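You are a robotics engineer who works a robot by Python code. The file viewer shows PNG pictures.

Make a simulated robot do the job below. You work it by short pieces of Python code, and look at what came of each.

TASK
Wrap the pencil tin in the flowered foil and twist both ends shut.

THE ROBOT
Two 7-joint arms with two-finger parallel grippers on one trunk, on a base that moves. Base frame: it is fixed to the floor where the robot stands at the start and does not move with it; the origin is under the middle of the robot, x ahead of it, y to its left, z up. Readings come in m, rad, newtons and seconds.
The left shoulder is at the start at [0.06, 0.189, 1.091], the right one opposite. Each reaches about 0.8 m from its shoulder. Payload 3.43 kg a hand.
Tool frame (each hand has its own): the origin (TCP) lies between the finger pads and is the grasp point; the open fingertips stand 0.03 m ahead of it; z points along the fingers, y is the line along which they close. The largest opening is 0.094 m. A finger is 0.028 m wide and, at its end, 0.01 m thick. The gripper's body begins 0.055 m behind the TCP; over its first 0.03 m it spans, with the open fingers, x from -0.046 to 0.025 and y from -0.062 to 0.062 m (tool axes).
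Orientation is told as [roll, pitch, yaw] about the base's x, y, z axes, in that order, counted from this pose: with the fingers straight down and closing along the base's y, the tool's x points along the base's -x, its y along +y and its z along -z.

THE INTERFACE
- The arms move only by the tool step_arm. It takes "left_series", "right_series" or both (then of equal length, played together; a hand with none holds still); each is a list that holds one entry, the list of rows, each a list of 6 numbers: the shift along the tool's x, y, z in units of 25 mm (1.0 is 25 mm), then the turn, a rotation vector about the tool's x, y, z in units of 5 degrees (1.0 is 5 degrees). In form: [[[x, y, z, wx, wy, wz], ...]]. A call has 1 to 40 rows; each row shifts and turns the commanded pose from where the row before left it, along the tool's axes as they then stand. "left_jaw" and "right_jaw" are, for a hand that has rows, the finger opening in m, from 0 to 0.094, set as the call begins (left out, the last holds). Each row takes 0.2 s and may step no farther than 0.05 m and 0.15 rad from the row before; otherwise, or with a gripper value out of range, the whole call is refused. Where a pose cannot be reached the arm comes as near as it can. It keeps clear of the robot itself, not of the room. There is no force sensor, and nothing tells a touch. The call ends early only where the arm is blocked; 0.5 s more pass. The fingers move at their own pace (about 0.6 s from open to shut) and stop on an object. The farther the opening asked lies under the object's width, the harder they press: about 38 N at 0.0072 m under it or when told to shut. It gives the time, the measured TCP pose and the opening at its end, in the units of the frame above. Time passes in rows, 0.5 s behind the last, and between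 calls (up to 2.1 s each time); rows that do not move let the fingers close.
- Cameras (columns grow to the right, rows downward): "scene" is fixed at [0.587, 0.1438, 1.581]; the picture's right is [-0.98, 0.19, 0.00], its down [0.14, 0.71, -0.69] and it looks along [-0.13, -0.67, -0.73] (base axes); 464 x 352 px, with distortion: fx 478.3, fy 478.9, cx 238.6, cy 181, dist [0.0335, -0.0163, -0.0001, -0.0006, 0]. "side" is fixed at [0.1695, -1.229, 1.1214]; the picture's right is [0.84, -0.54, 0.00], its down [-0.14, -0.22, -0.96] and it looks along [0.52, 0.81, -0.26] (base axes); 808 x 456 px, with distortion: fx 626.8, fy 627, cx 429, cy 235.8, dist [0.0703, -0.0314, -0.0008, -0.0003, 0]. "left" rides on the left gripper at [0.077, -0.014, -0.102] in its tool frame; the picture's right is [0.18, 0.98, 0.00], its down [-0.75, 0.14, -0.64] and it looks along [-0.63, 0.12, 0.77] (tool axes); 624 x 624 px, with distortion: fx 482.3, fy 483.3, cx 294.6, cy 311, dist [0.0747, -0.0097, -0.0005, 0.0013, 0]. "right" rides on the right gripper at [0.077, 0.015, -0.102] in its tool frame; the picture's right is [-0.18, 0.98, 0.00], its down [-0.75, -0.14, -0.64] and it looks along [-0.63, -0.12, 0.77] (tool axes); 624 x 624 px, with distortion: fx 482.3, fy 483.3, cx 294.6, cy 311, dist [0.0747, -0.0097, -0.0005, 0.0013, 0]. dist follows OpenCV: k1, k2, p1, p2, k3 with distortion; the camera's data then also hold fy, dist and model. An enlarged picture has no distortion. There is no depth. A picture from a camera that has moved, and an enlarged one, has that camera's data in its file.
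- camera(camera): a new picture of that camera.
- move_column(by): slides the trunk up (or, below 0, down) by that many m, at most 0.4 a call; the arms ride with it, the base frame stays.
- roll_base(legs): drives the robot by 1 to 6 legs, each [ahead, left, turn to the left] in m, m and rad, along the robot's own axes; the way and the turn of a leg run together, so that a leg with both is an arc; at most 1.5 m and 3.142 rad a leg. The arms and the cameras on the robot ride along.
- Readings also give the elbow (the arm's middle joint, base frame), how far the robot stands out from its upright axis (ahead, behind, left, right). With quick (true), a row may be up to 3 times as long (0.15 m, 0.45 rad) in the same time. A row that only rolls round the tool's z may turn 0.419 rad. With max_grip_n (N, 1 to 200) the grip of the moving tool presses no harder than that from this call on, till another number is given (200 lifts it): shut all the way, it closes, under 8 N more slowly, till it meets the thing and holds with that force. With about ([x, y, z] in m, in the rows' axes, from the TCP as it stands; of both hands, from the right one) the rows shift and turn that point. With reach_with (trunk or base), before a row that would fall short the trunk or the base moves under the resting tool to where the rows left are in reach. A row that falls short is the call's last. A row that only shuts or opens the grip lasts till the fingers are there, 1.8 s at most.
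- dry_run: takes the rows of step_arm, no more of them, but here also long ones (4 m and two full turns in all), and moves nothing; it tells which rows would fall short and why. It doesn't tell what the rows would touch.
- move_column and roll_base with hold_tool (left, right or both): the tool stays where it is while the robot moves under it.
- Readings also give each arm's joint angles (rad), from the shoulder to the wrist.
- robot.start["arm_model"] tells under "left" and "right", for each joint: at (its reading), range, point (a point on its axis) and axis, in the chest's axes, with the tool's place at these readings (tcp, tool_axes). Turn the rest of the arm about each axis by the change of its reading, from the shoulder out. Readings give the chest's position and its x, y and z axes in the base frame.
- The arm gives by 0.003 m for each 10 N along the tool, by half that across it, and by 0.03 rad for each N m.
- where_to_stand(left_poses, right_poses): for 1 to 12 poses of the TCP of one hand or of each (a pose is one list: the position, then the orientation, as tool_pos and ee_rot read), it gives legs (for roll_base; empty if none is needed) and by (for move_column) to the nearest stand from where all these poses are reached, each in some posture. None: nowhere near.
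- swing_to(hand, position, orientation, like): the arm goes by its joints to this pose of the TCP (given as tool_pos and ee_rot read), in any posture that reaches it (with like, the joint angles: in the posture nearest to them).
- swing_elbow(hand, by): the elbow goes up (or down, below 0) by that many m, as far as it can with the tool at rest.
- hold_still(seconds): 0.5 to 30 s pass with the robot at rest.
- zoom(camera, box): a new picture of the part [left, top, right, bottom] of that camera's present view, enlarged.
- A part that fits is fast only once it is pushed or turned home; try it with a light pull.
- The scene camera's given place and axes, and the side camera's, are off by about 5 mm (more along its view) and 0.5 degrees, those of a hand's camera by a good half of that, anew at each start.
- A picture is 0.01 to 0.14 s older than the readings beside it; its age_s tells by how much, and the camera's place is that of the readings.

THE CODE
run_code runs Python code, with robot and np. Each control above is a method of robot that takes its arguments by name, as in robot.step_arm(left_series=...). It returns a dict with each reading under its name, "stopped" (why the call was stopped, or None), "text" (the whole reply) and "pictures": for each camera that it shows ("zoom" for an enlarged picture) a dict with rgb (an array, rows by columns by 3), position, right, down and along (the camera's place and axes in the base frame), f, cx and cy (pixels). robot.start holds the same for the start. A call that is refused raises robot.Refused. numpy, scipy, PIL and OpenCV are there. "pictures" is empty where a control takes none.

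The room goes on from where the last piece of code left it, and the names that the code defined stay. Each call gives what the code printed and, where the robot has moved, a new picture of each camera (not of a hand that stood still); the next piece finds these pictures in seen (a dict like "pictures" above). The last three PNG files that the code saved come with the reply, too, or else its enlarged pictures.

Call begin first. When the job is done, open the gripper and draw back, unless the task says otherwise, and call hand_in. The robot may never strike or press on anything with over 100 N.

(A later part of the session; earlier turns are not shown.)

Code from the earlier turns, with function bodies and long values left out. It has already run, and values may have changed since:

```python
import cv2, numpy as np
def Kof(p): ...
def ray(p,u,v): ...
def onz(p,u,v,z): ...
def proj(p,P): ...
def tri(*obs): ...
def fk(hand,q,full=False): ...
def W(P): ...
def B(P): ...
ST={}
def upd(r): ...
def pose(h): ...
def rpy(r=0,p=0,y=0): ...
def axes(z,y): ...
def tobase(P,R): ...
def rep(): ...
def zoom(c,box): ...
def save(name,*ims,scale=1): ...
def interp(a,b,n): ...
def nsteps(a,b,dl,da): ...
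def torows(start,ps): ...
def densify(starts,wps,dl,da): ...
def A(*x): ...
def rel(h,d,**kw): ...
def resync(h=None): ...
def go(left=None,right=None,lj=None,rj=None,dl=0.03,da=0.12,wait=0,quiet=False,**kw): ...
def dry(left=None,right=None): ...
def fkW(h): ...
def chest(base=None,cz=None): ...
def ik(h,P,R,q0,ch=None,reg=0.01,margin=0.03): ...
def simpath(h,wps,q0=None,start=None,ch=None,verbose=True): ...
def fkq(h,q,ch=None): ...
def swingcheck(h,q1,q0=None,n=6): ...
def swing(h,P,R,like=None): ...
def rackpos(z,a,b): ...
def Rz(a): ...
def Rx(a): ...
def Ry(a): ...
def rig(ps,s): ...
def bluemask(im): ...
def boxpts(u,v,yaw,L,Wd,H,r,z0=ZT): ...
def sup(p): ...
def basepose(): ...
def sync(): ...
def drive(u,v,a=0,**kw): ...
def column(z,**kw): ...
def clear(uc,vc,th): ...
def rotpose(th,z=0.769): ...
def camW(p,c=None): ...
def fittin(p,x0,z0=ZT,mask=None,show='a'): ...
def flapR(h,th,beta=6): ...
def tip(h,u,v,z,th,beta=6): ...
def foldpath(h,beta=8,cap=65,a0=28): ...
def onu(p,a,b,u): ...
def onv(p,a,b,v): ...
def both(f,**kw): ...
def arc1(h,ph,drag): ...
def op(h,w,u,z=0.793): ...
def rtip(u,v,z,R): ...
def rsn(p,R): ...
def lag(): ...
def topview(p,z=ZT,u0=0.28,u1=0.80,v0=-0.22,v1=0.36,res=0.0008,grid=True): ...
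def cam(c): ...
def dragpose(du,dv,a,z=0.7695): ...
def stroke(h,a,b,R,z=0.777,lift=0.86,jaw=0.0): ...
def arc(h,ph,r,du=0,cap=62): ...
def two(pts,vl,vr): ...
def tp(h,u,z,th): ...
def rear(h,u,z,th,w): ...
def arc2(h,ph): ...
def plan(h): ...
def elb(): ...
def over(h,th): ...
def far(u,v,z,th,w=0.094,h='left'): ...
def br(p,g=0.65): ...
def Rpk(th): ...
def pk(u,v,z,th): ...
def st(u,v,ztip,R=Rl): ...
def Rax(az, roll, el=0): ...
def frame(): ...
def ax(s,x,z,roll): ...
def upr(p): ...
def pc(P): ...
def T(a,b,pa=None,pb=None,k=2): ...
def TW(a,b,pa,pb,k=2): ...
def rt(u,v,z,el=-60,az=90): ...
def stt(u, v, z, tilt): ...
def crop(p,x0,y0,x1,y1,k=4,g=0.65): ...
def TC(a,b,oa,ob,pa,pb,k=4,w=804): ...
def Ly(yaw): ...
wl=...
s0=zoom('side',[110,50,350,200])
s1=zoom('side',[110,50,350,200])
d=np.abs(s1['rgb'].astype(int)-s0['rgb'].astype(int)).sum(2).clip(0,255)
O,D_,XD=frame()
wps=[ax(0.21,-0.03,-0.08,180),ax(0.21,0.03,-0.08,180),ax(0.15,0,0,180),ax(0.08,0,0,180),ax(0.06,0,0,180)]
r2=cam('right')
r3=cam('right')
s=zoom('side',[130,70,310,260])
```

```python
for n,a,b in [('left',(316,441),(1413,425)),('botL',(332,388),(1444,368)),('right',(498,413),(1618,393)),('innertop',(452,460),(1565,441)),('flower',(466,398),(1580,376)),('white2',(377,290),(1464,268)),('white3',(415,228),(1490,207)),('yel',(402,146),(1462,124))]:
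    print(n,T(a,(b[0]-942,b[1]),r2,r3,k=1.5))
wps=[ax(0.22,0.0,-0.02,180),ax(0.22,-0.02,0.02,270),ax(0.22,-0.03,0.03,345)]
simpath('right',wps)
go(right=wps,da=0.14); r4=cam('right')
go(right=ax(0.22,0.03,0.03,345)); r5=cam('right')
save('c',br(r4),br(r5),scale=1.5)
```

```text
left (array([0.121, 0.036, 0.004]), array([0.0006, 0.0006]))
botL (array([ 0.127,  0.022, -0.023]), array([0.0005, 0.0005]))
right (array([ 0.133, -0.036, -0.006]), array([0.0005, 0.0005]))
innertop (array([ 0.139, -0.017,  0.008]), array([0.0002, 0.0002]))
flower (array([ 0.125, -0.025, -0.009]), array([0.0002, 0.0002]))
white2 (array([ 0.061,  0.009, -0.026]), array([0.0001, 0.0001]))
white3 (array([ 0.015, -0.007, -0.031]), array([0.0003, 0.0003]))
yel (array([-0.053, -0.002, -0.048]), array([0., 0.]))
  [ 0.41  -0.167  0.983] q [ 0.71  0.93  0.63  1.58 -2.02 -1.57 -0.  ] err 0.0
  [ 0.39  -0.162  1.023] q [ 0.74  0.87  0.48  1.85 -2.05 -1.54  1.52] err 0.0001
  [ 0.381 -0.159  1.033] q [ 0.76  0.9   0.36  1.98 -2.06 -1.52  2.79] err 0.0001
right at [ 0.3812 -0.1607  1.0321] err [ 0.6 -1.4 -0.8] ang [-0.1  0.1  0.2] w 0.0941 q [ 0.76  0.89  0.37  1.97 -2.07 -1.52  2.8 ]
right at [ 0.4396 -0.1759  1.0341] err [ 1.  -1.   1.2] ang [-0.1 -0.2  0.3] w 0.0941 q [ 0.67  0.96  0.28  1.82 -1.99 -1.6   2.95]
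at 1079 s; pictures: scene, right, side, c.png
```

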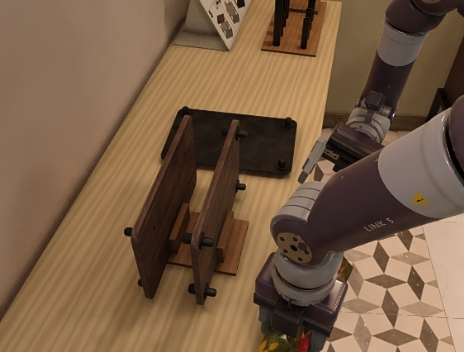

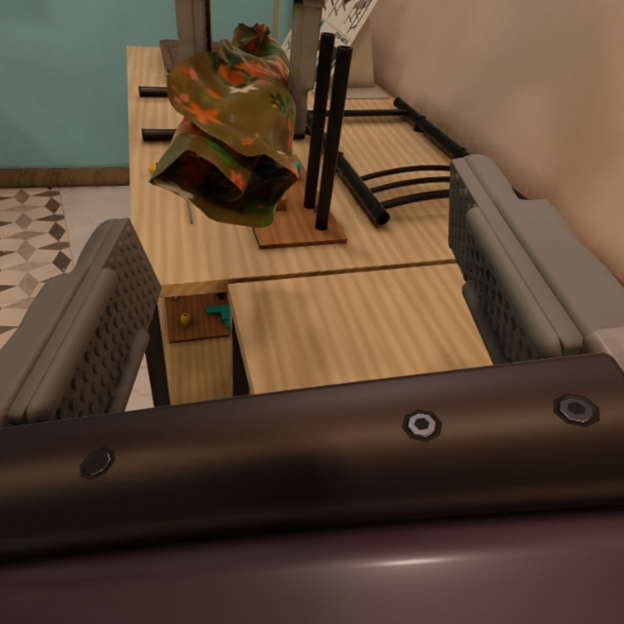

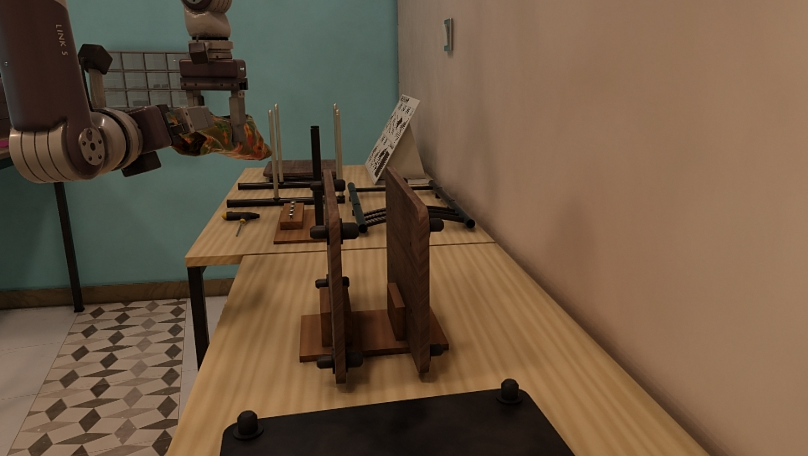

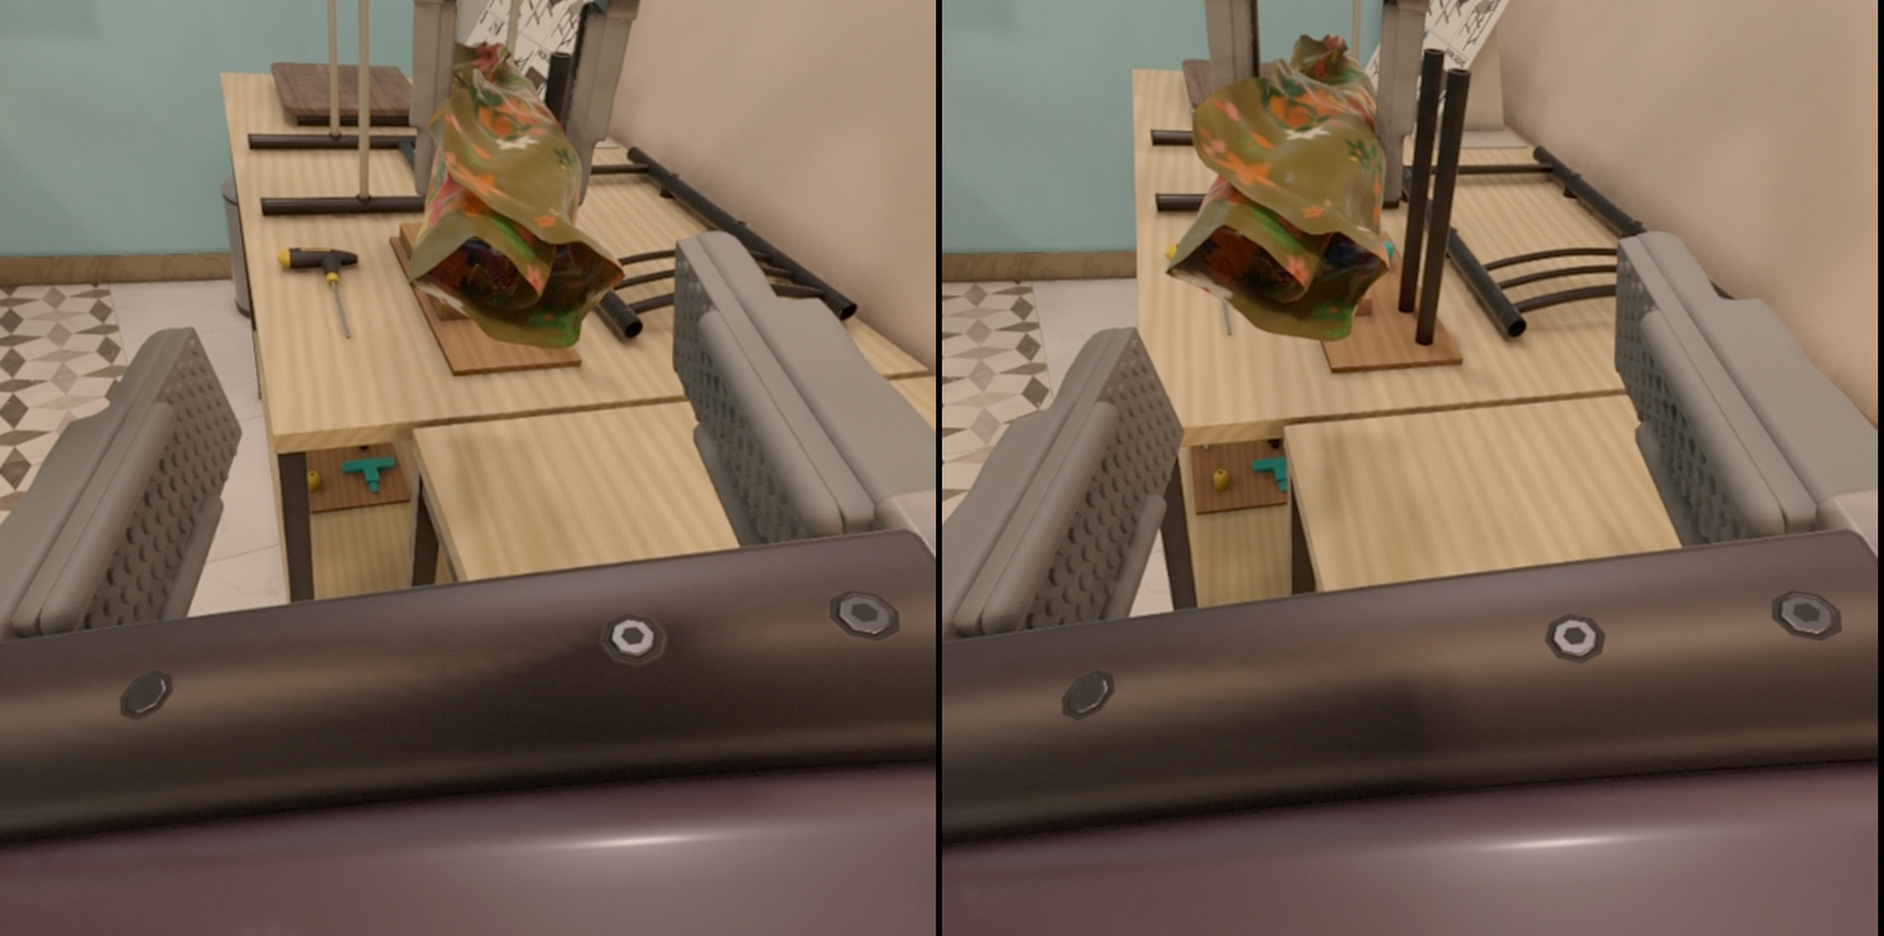

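```python
for n,a,b in [('orange',(478,180),(1250,172)),('smallor',(545,221),(1311,212)),('white',(516,140),(1309,132)),('left',(411,275),(1166,268)),('right',(624,274),(1388,264)),('innertop',(541,291),(1305,286)),('bot',(575,340),(1345,335)),('liprim',(552,246),(1325,238)),('green',(566,160),(1362,152)),('pink',(444,147),(1212,137))]:
    print(n,T(a,(b[0]-942,b[1]),r4,r5,k=1.5))
save('c',crop(r4,250,20,450,250),crop(r5,110,20,310,250))
```

```text
orange (array([ 0.095, -0.017,  0.022]), array([0.0005, 0.0005]))
smallor (array([0.113, 0.006, 0.017]), array([0.0002, 0.0002]))
white (array([ 0.049, -0.001,  0.023]), array([0.0003, 0.0003]))
left (array([ 0.136, -0.038,  0.005]), array([0.0008, 0.0008]))
right (array([0.127, 0.032, 0.007]), array([0.0002, 0.0002]))
innertop (array([0.131, 0.005, 0.   ]), array([0.0007, 0.0007]))
bot (array([ 0.134,  0.019, -0.015]), array([0.0005, 0.0005]))
liprim (array([0.109, 0.01 , 0.007]), array([0.0002, 0.0002]))
green (array([0.049, 0.02 , 0.017]), array([0.0001, 0.0001]))
pink (array([ 0.092, -0.029,  0.031]), array([0.0004, 0.0004]))
at 1079 s; pictures: c.png
```

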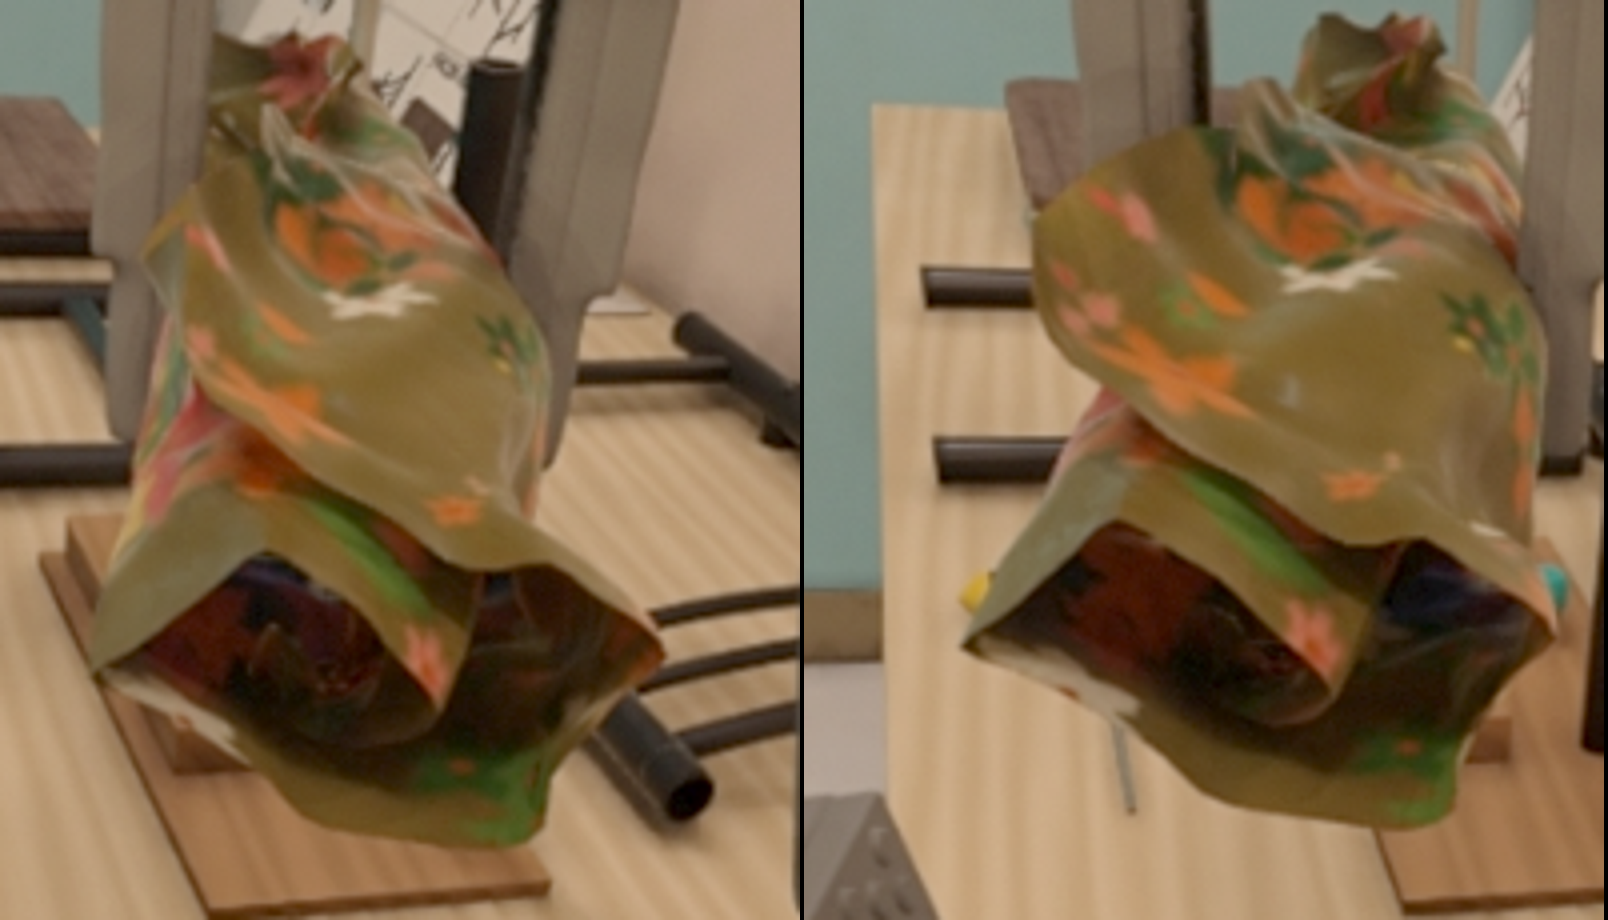

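```python
def look(name='a',box=[140,75,290,195]):
    s=zoom('side',box); r=cam('right'); l=cam('left'); return s,r,l
def show(*sets):
    save('a',*[br(x[0]) for x in sets]); save('b',*[br(x[1]) for x in sets]); save('c',*[br(x[2]) for x in sets])
go(right=[ax(0.17,0.0,0.0,295)],rj=0.075,da=0.14)
go(right=[ax(0.125,0.0,0.0,295)],dl=0.01); k0=look()
go(right=[ax(0.078,0.0,0.0,295)],dl=0.008); k1=look()
show(k0,k1)
```

```text
right at [ 0.4226 -0.1199  1.0019] err [ 0.1 -1.  -1. ] ang [-0.1 -0.2 -0.1] w 0.075 q [ 0.56  0.95  0.46  1.82 -1.87 -1.54  1.92]
right at [ 0.4355 -0.0771  1.0032] err [ 1.3 -1.7  0.3] ang [-0.1 -0.2  0.1] w 0.075 q [ 0.42  0.94  0.48  1.85 -1.73 -1.55  1.88]
right at [ 0.4459 -0.0309  1.0025] err [-0.4 -0.9 -0.4] ang [-0.1 -0.2  0.1] w 0.075 q [ 0.26  0.93  0.49  1.86 -1.57 -1.57  1.87]
at 1084 s; pictures: scene, right, side, a.png, b.png, c.png
```

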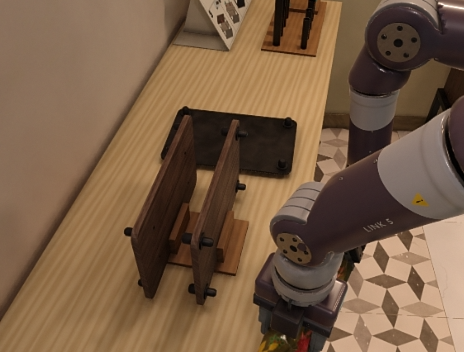

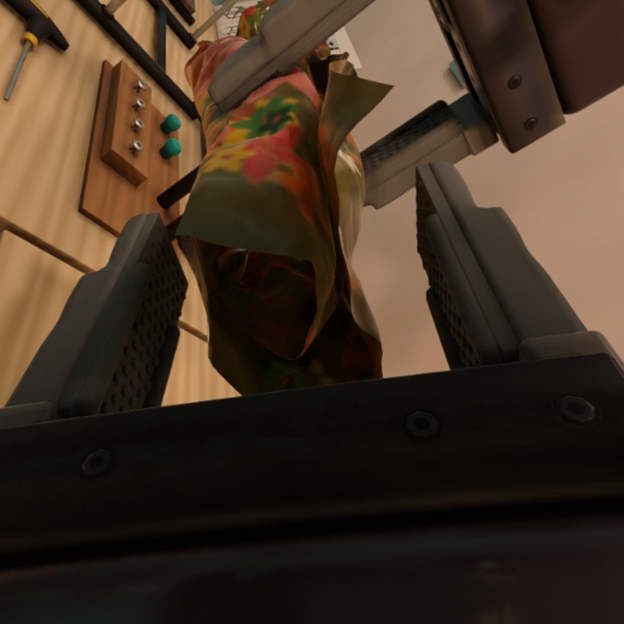

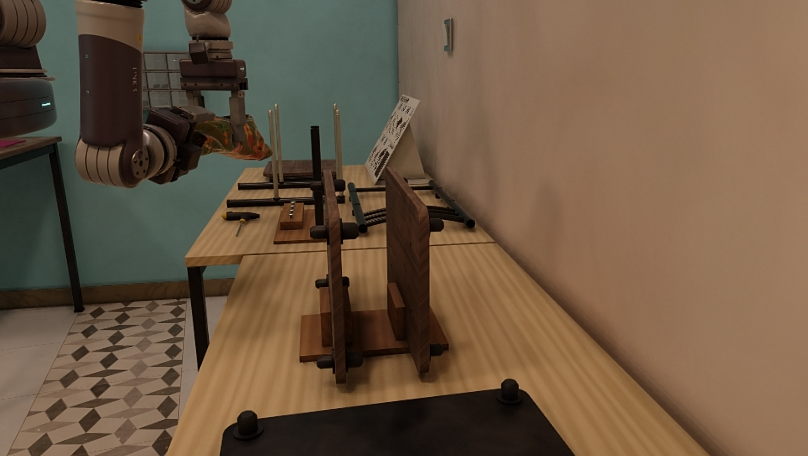

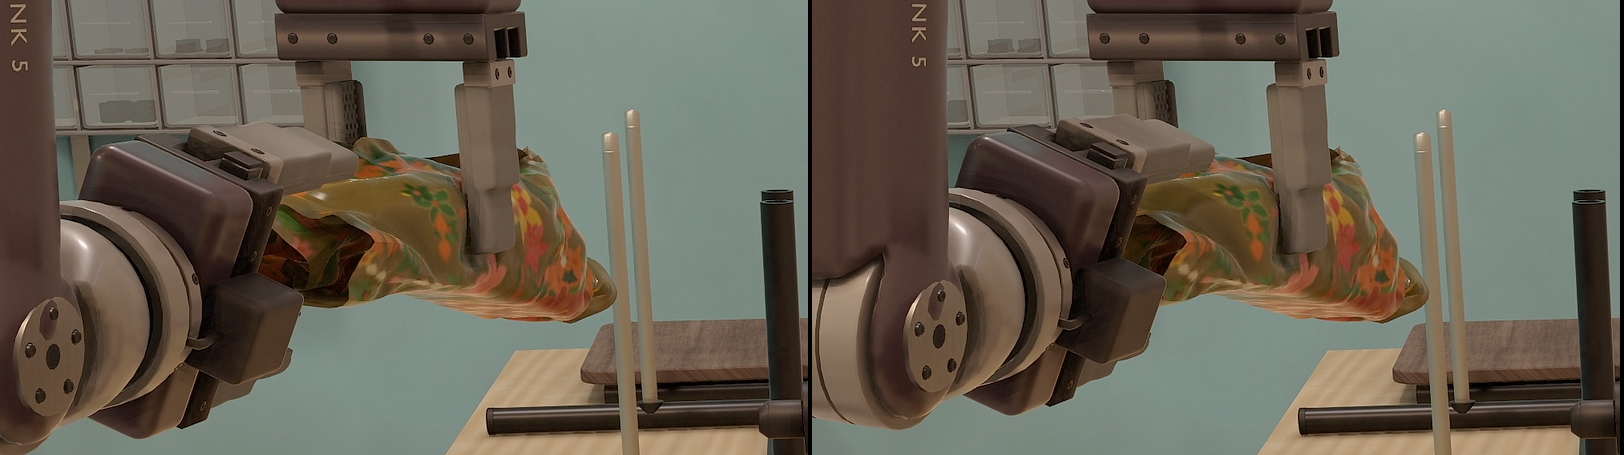

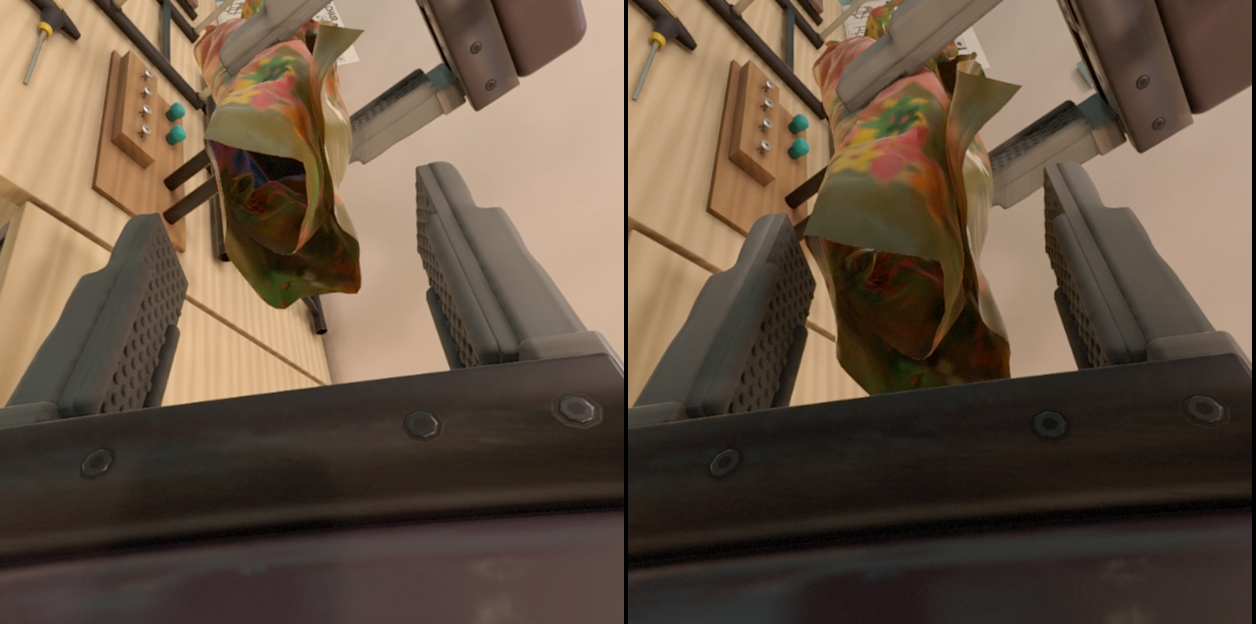

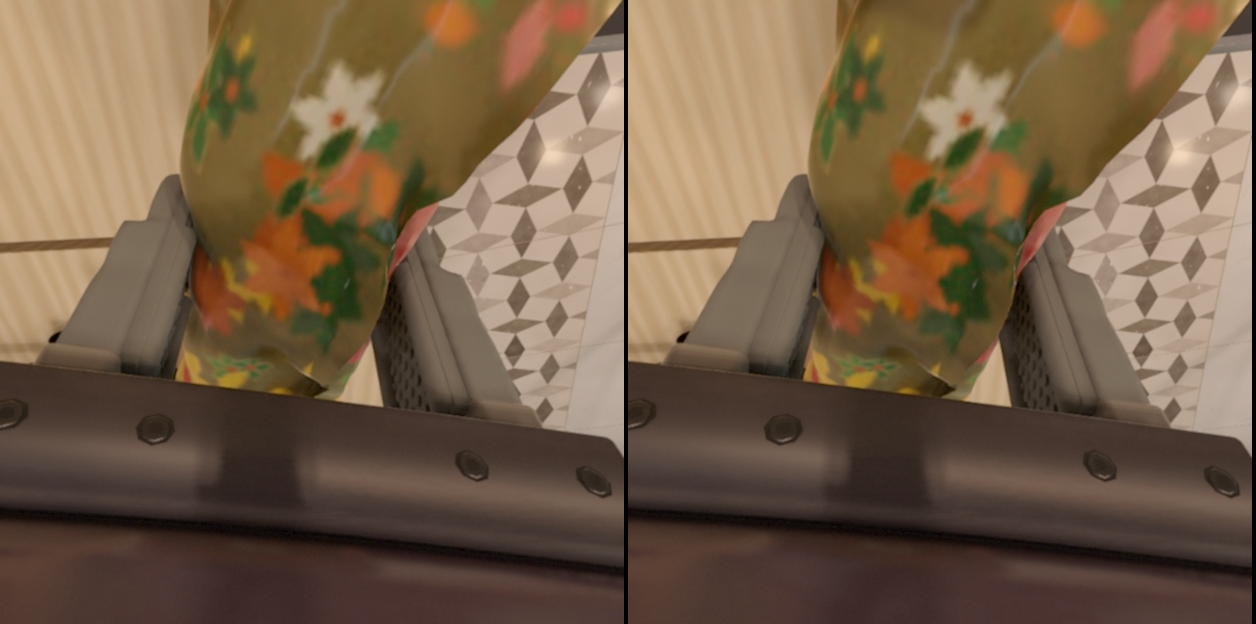

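```python
def arc(s0,s1,r0,r1,x=0.0,z=0.0,n=None):
    n=n or max(1,int(abs(r1-r0)//20)+1)
    return [ax(s0+(s1-s0)*i/n,x,z,r0+(r1-r0)*i/n) for i in range(1,n+1)]
go(right=arc(0.078,0.075,295,255),rj=0.062,da=0.07); ra=cam('right')
go(right=arc(0.075,0.075,255,215),rj=0.058,da=0.07); rb=cam('right')
go(right=arc(0.075,0.075,215,175),rj=0.054,da=0.07); rc=cam('right'); s=zoom('side',[140,75,290,195])
save('b',br(ra),br(rb),br(rc)); save('a',br(s))
```

```text
right at [ 0.4476 -0.0296  1.0029] err [ 0.5 -2.5 -0. ] ang [ 0.1  0.2 -0.2] w 0.0621 q [ 0.25  0.88  0.58  1.8  -1.56 -1.57  1.2 ]
right at [ 0.4479 -0.0293  1.0026] err [ 0.8 -2.2 -0.3] ang [ 0.  -0.  -0.1] w 0.0582 q [ 0.25  0.83  0.67  1.73 -1.56 -1.57  0.52]
right at [ 0.4484 -0.0282  1.0048] err [ 1.3 -1.1  1.9] ang [-0.3  0.2 -0.2] w 0.0528 q [ 0.25  0.76  0.78  1.66 -1.56 -1.57 -0.14]
at 1093 s; pictures: scene, right, side, b.png, a.png
```

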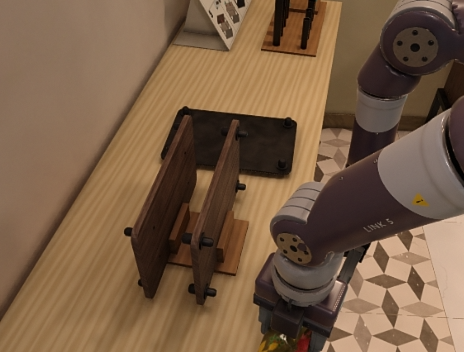

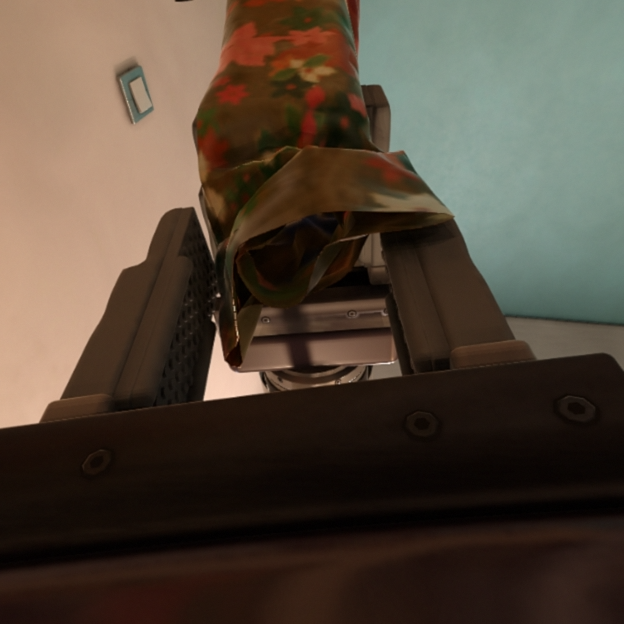

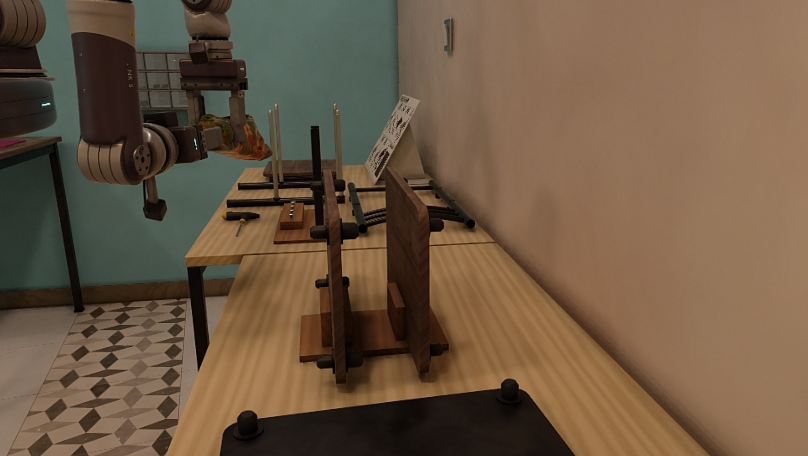

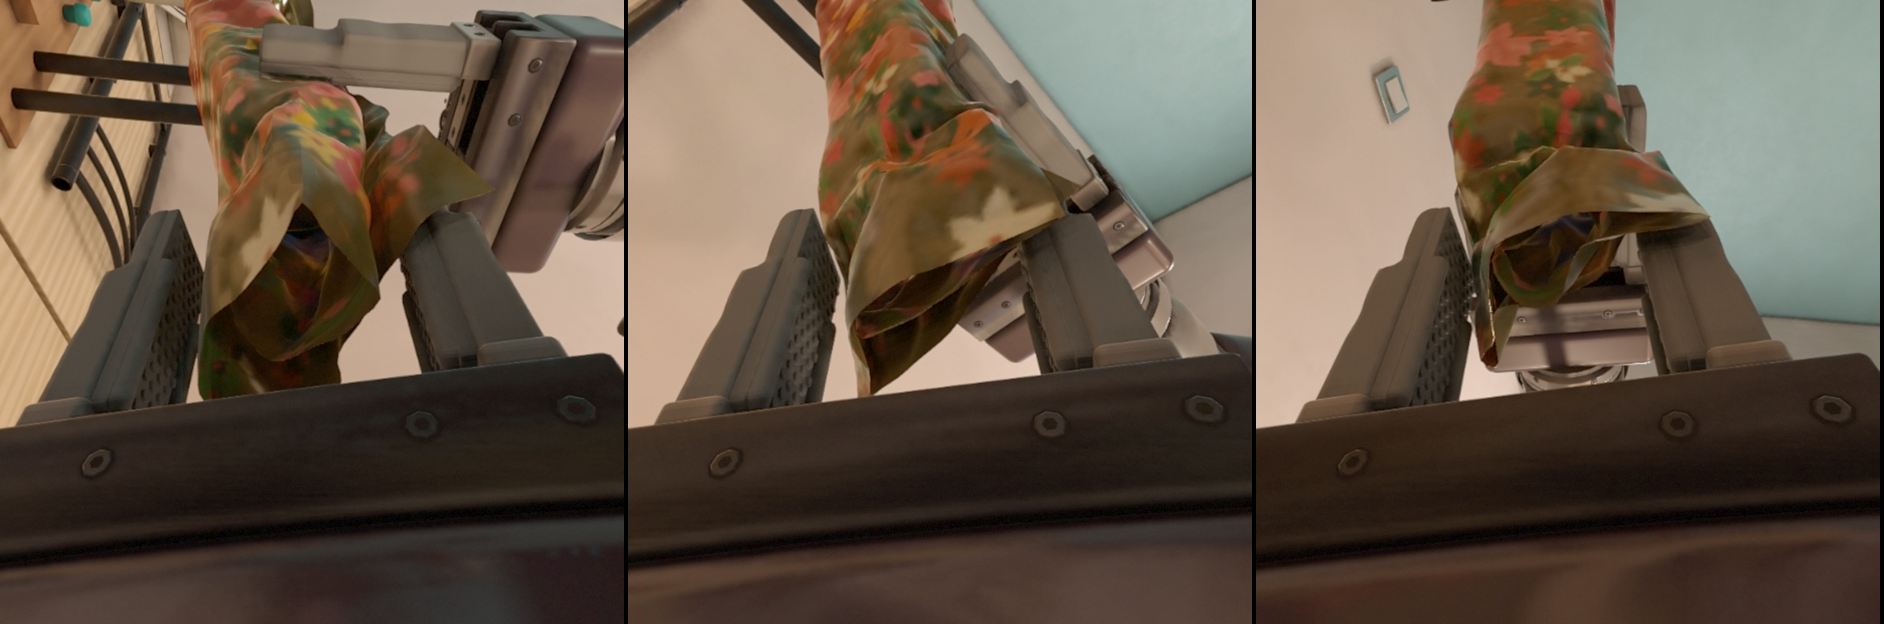

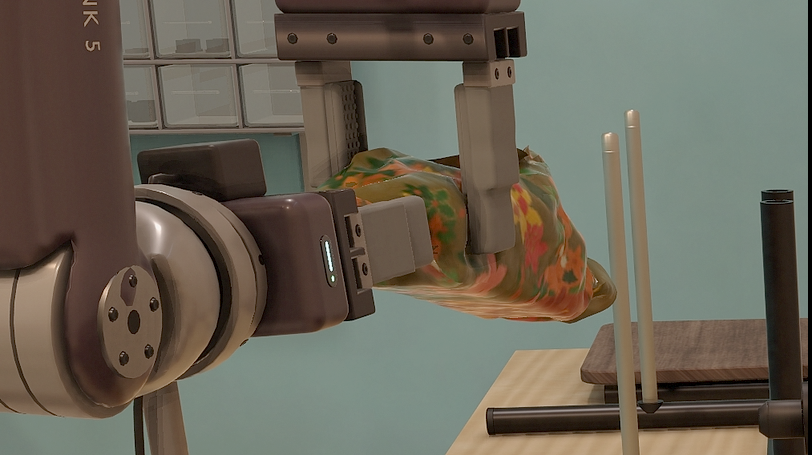

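```python
go(right=ax(0.075,0,0,178),rj=0.075,wait=2,quiet=True); ra=cam('right')
go(right=ax(0.075,0,0,182),rj=0.094,wait=2,quiet=True); rb=cam('right'); s=zoom('side',[140,75,290,195]); l=cam('left')
save('b',br(ra),br(rb),br(l)); save('a',br(s))
```

```text
at 1095 s; pictures: scene, right, side, b.png, a.png
```

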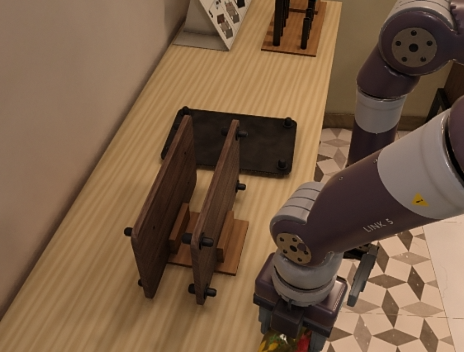

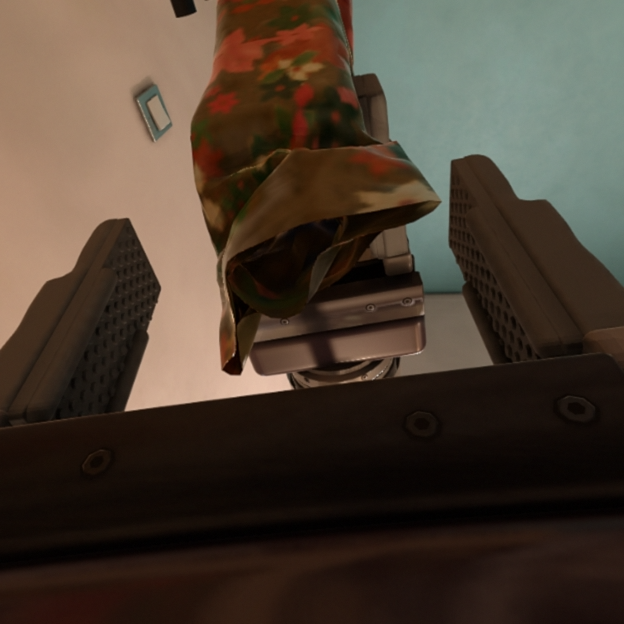

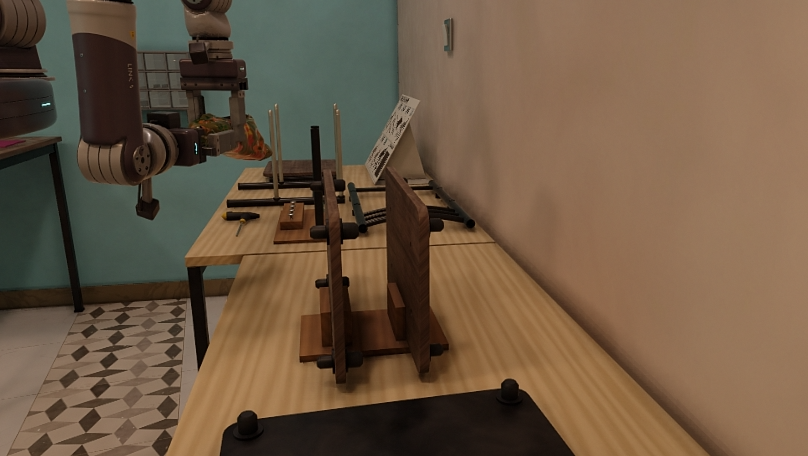

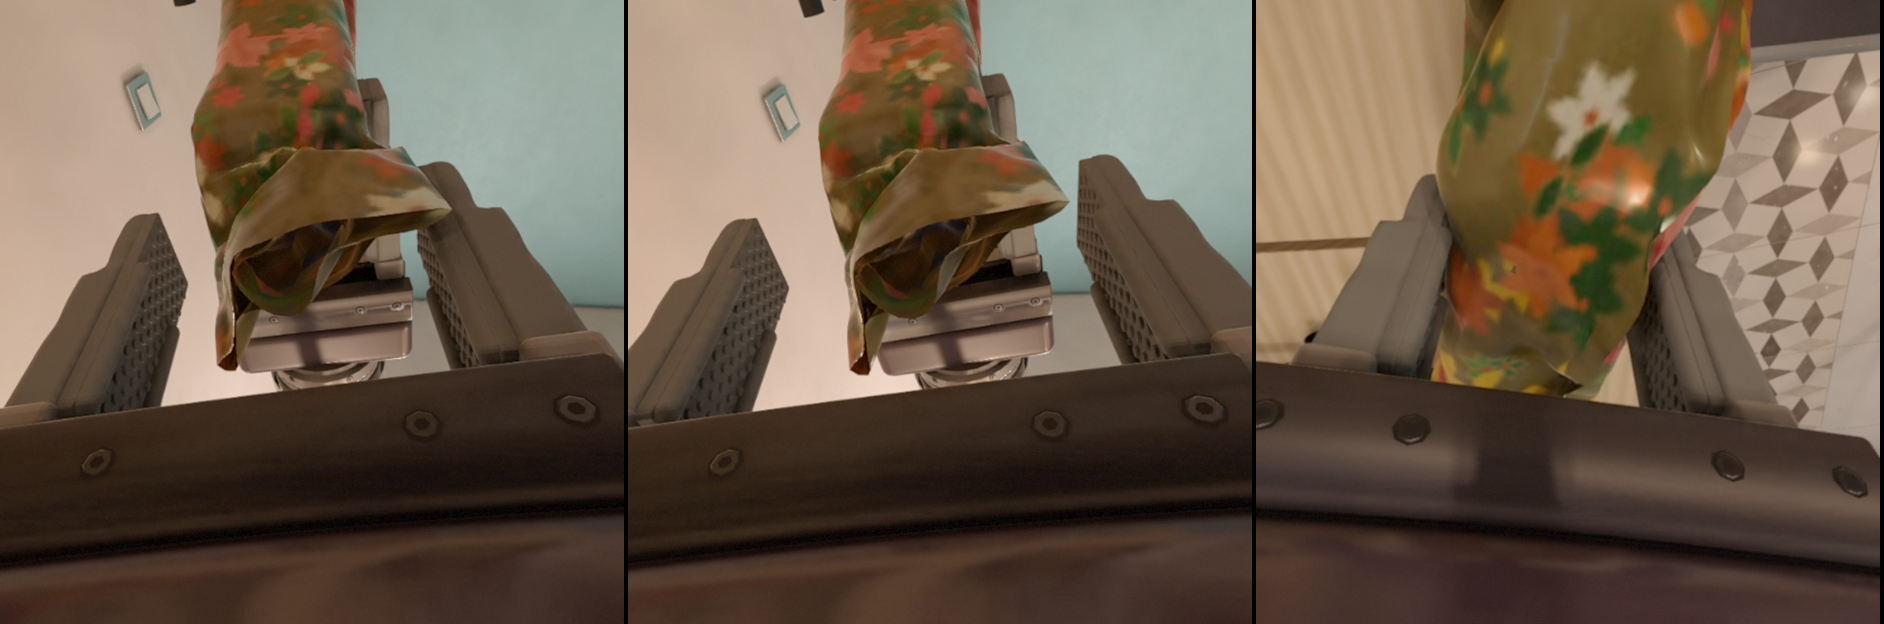

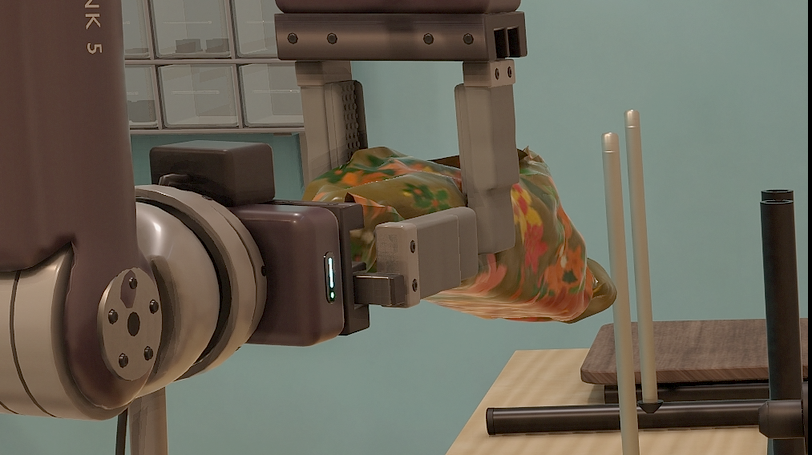

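```python
go(right=arc(0.075,0.075,182,148,x=-0.003),da=0.1); ra=cam('right')
P=ax(0.075,-0.003,0,148)
for j in (0.075,0.06,0.048): go(right=P,rj=j,wait=1,quiet=True)
rb=cam('right')
for j in (0.038,0.028): go(right=P,rj=j,wait=1,quiet=True)
rc=cam('right'); s=zoom('side',[140,75,290,195]); print(ST['right_gripper_width'])
save('b',br(ra),br(rb),br(rc)); save('a',br(s))
```

```text
right at [ 0.4447 -0.0285  1.004 ] err [ 0.5 -2.2  1.1] ang [-0.1 -0.3  0.1] w 0.0939 q [ 0.25  0.72  0.86  1.61 -1.56 -1.57 -0.61]
0.028
at 1101 s; pictures: scene, right, side, b.png, a.png
```

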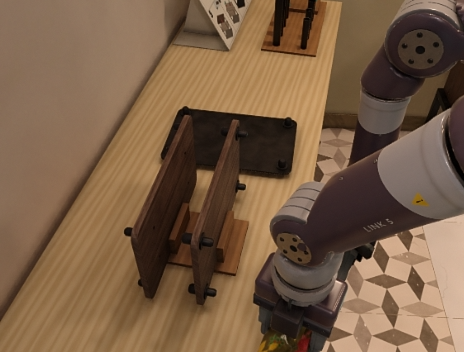

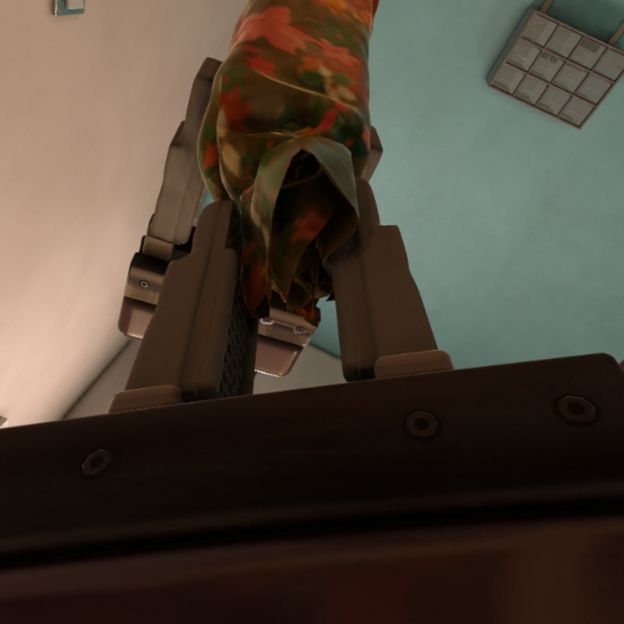

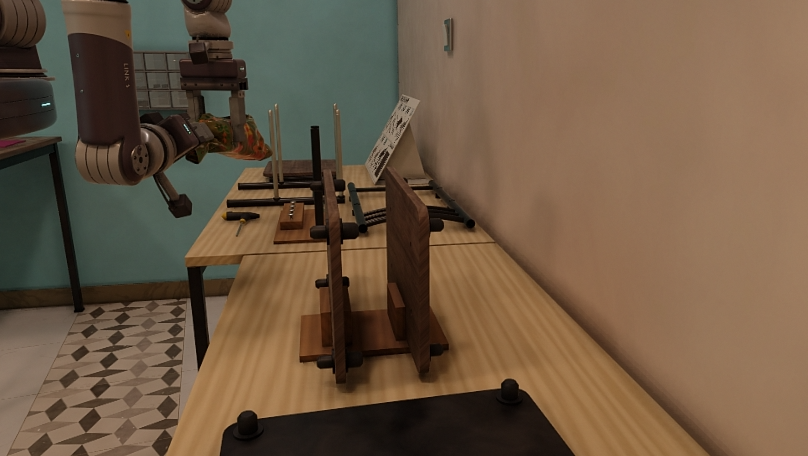

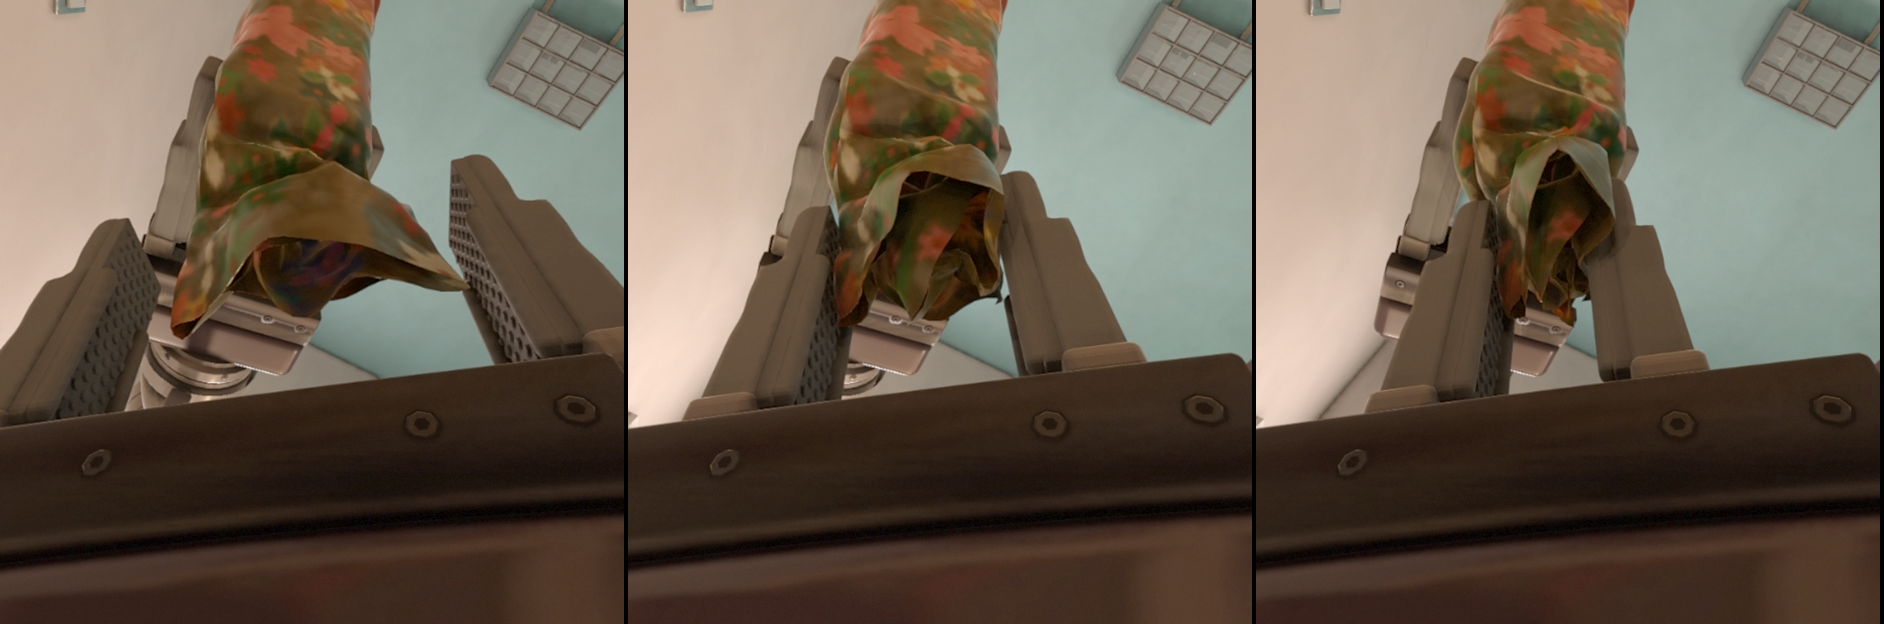

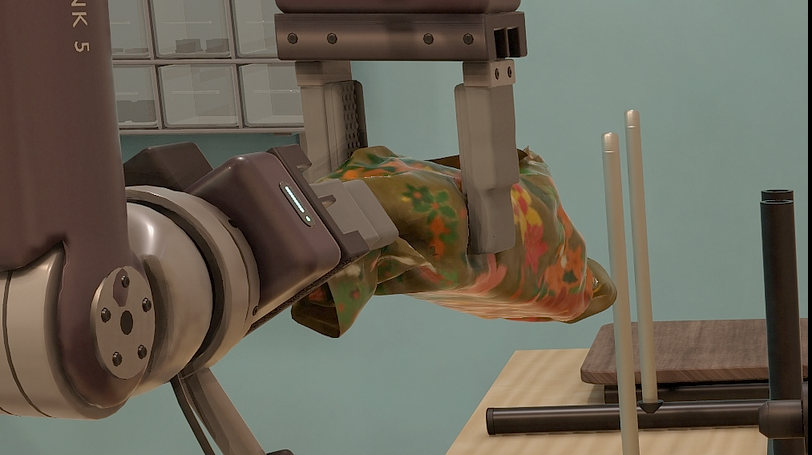

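```python
go(right=P,rj=0.02,wait=1,quiet=True)
go(right=P,rj=0.035,wait=1,quiet=True); ra=cam('right')
go(right=P,rj=0.094,wait=2,quiet=True); rb=cam('right')
wps=arc(0.075,0.075,148,62,x=0.0,z=-0.004); simpath('right',wps[-1:])
go(right=wps[:2],da=0.1); rc=cam('right')
save('b',br(ra),br(rb),br(rc))
```

```text
[ 0.447 -0.027  0.999] q [ 0.25  0.6   1.1   1.4  -1.56 -1.57 -2.02] err 0.0001
right at [ 0.4477 -0.0282  0.9977] err [ 0.6 -1.1 -1.2] ang [ 0.1 -0.1  0.1] w 0.094 q [ 0.25  0.72  0.92  1.52 -1.56 -1.57 -1.19]
at 1106 s; pictures: scene, right, side, b.png
```

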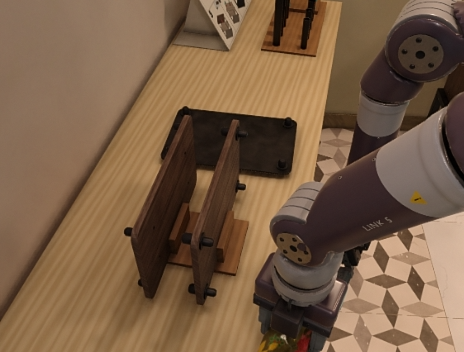

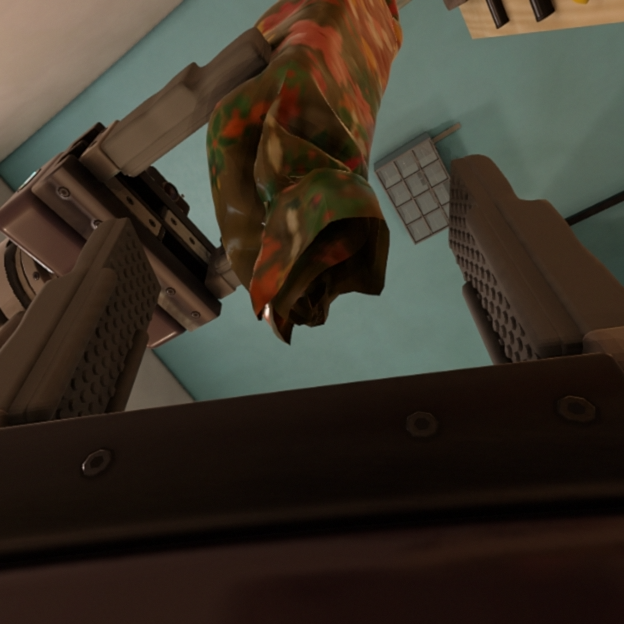

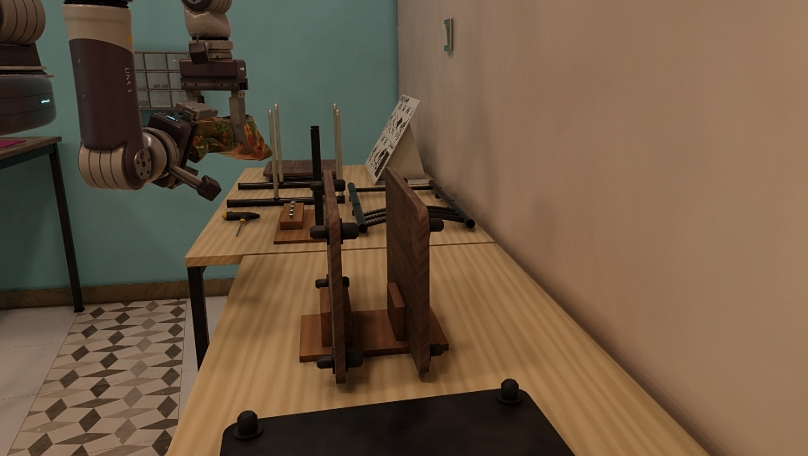

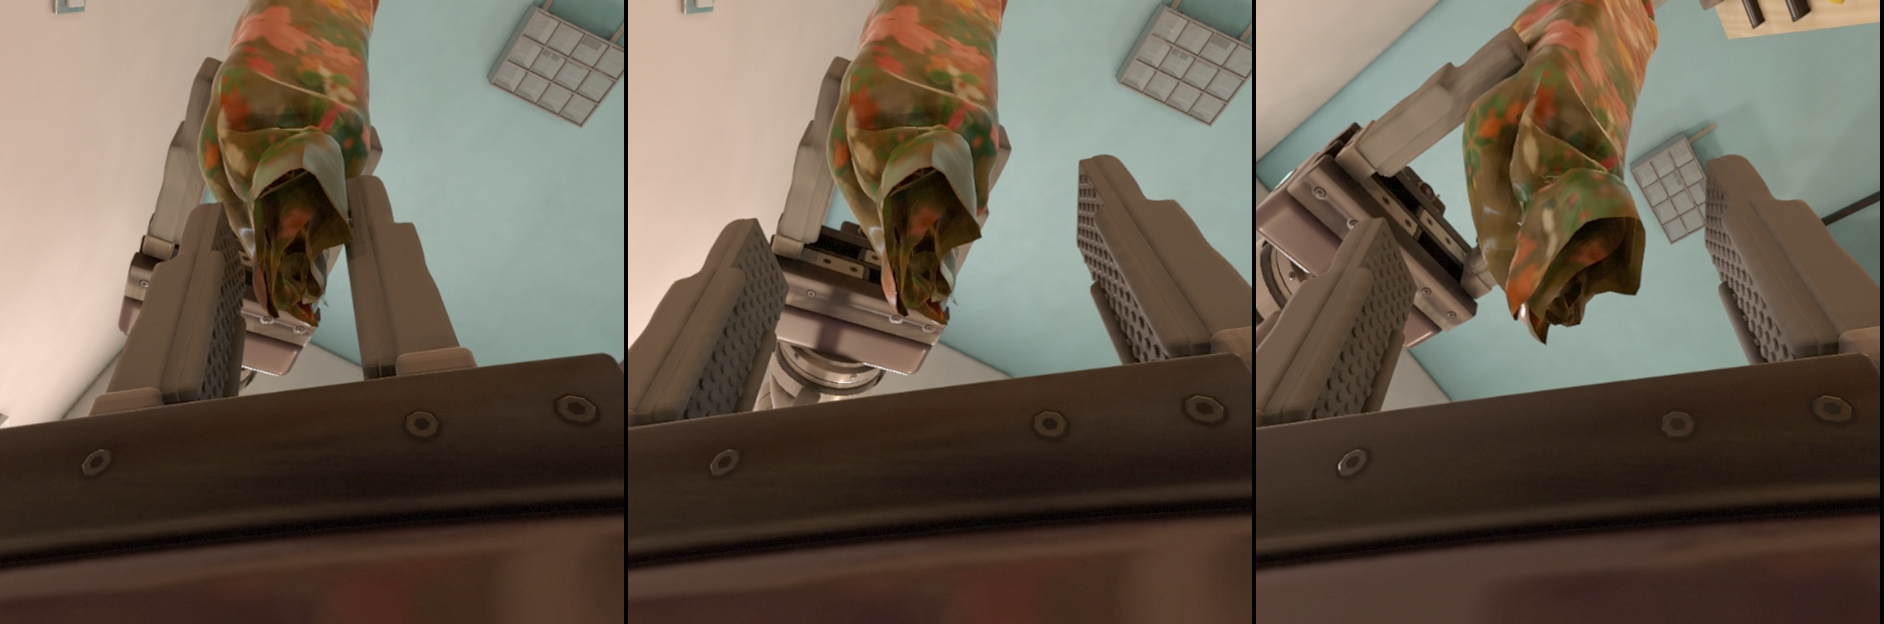

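```python
go(right=wps[2:],da=0.1); ra=cam('right')
P=wps[-1]
for j in (0.07,0.055,0.042): go(right=P,rj=j,wait=1,quiet=True)
rb=cam('right')
for j in (0.032,0.022): go(right=P,rj=j,wait=1,quiet=True)
rc=cam('right'); s=zoom('side',[140,75,290,195]); print(ST['right_gripper_width'])
save('b',br(ra),br(rb),br(rc)); save('a',br(s))
```

```text
right at [ 0.4474 -0.0289  0.9983] err [ 0.2 -1.8 -0.6] ang [ 0.1 -0.1 -0. ] w 0.094 q [ 0.25  0.64  1.07  1.4  -1.56 -1.57 -2.04]
0.0222
at 1118 s; pictures: scene, right, side, b.png, a.png
```

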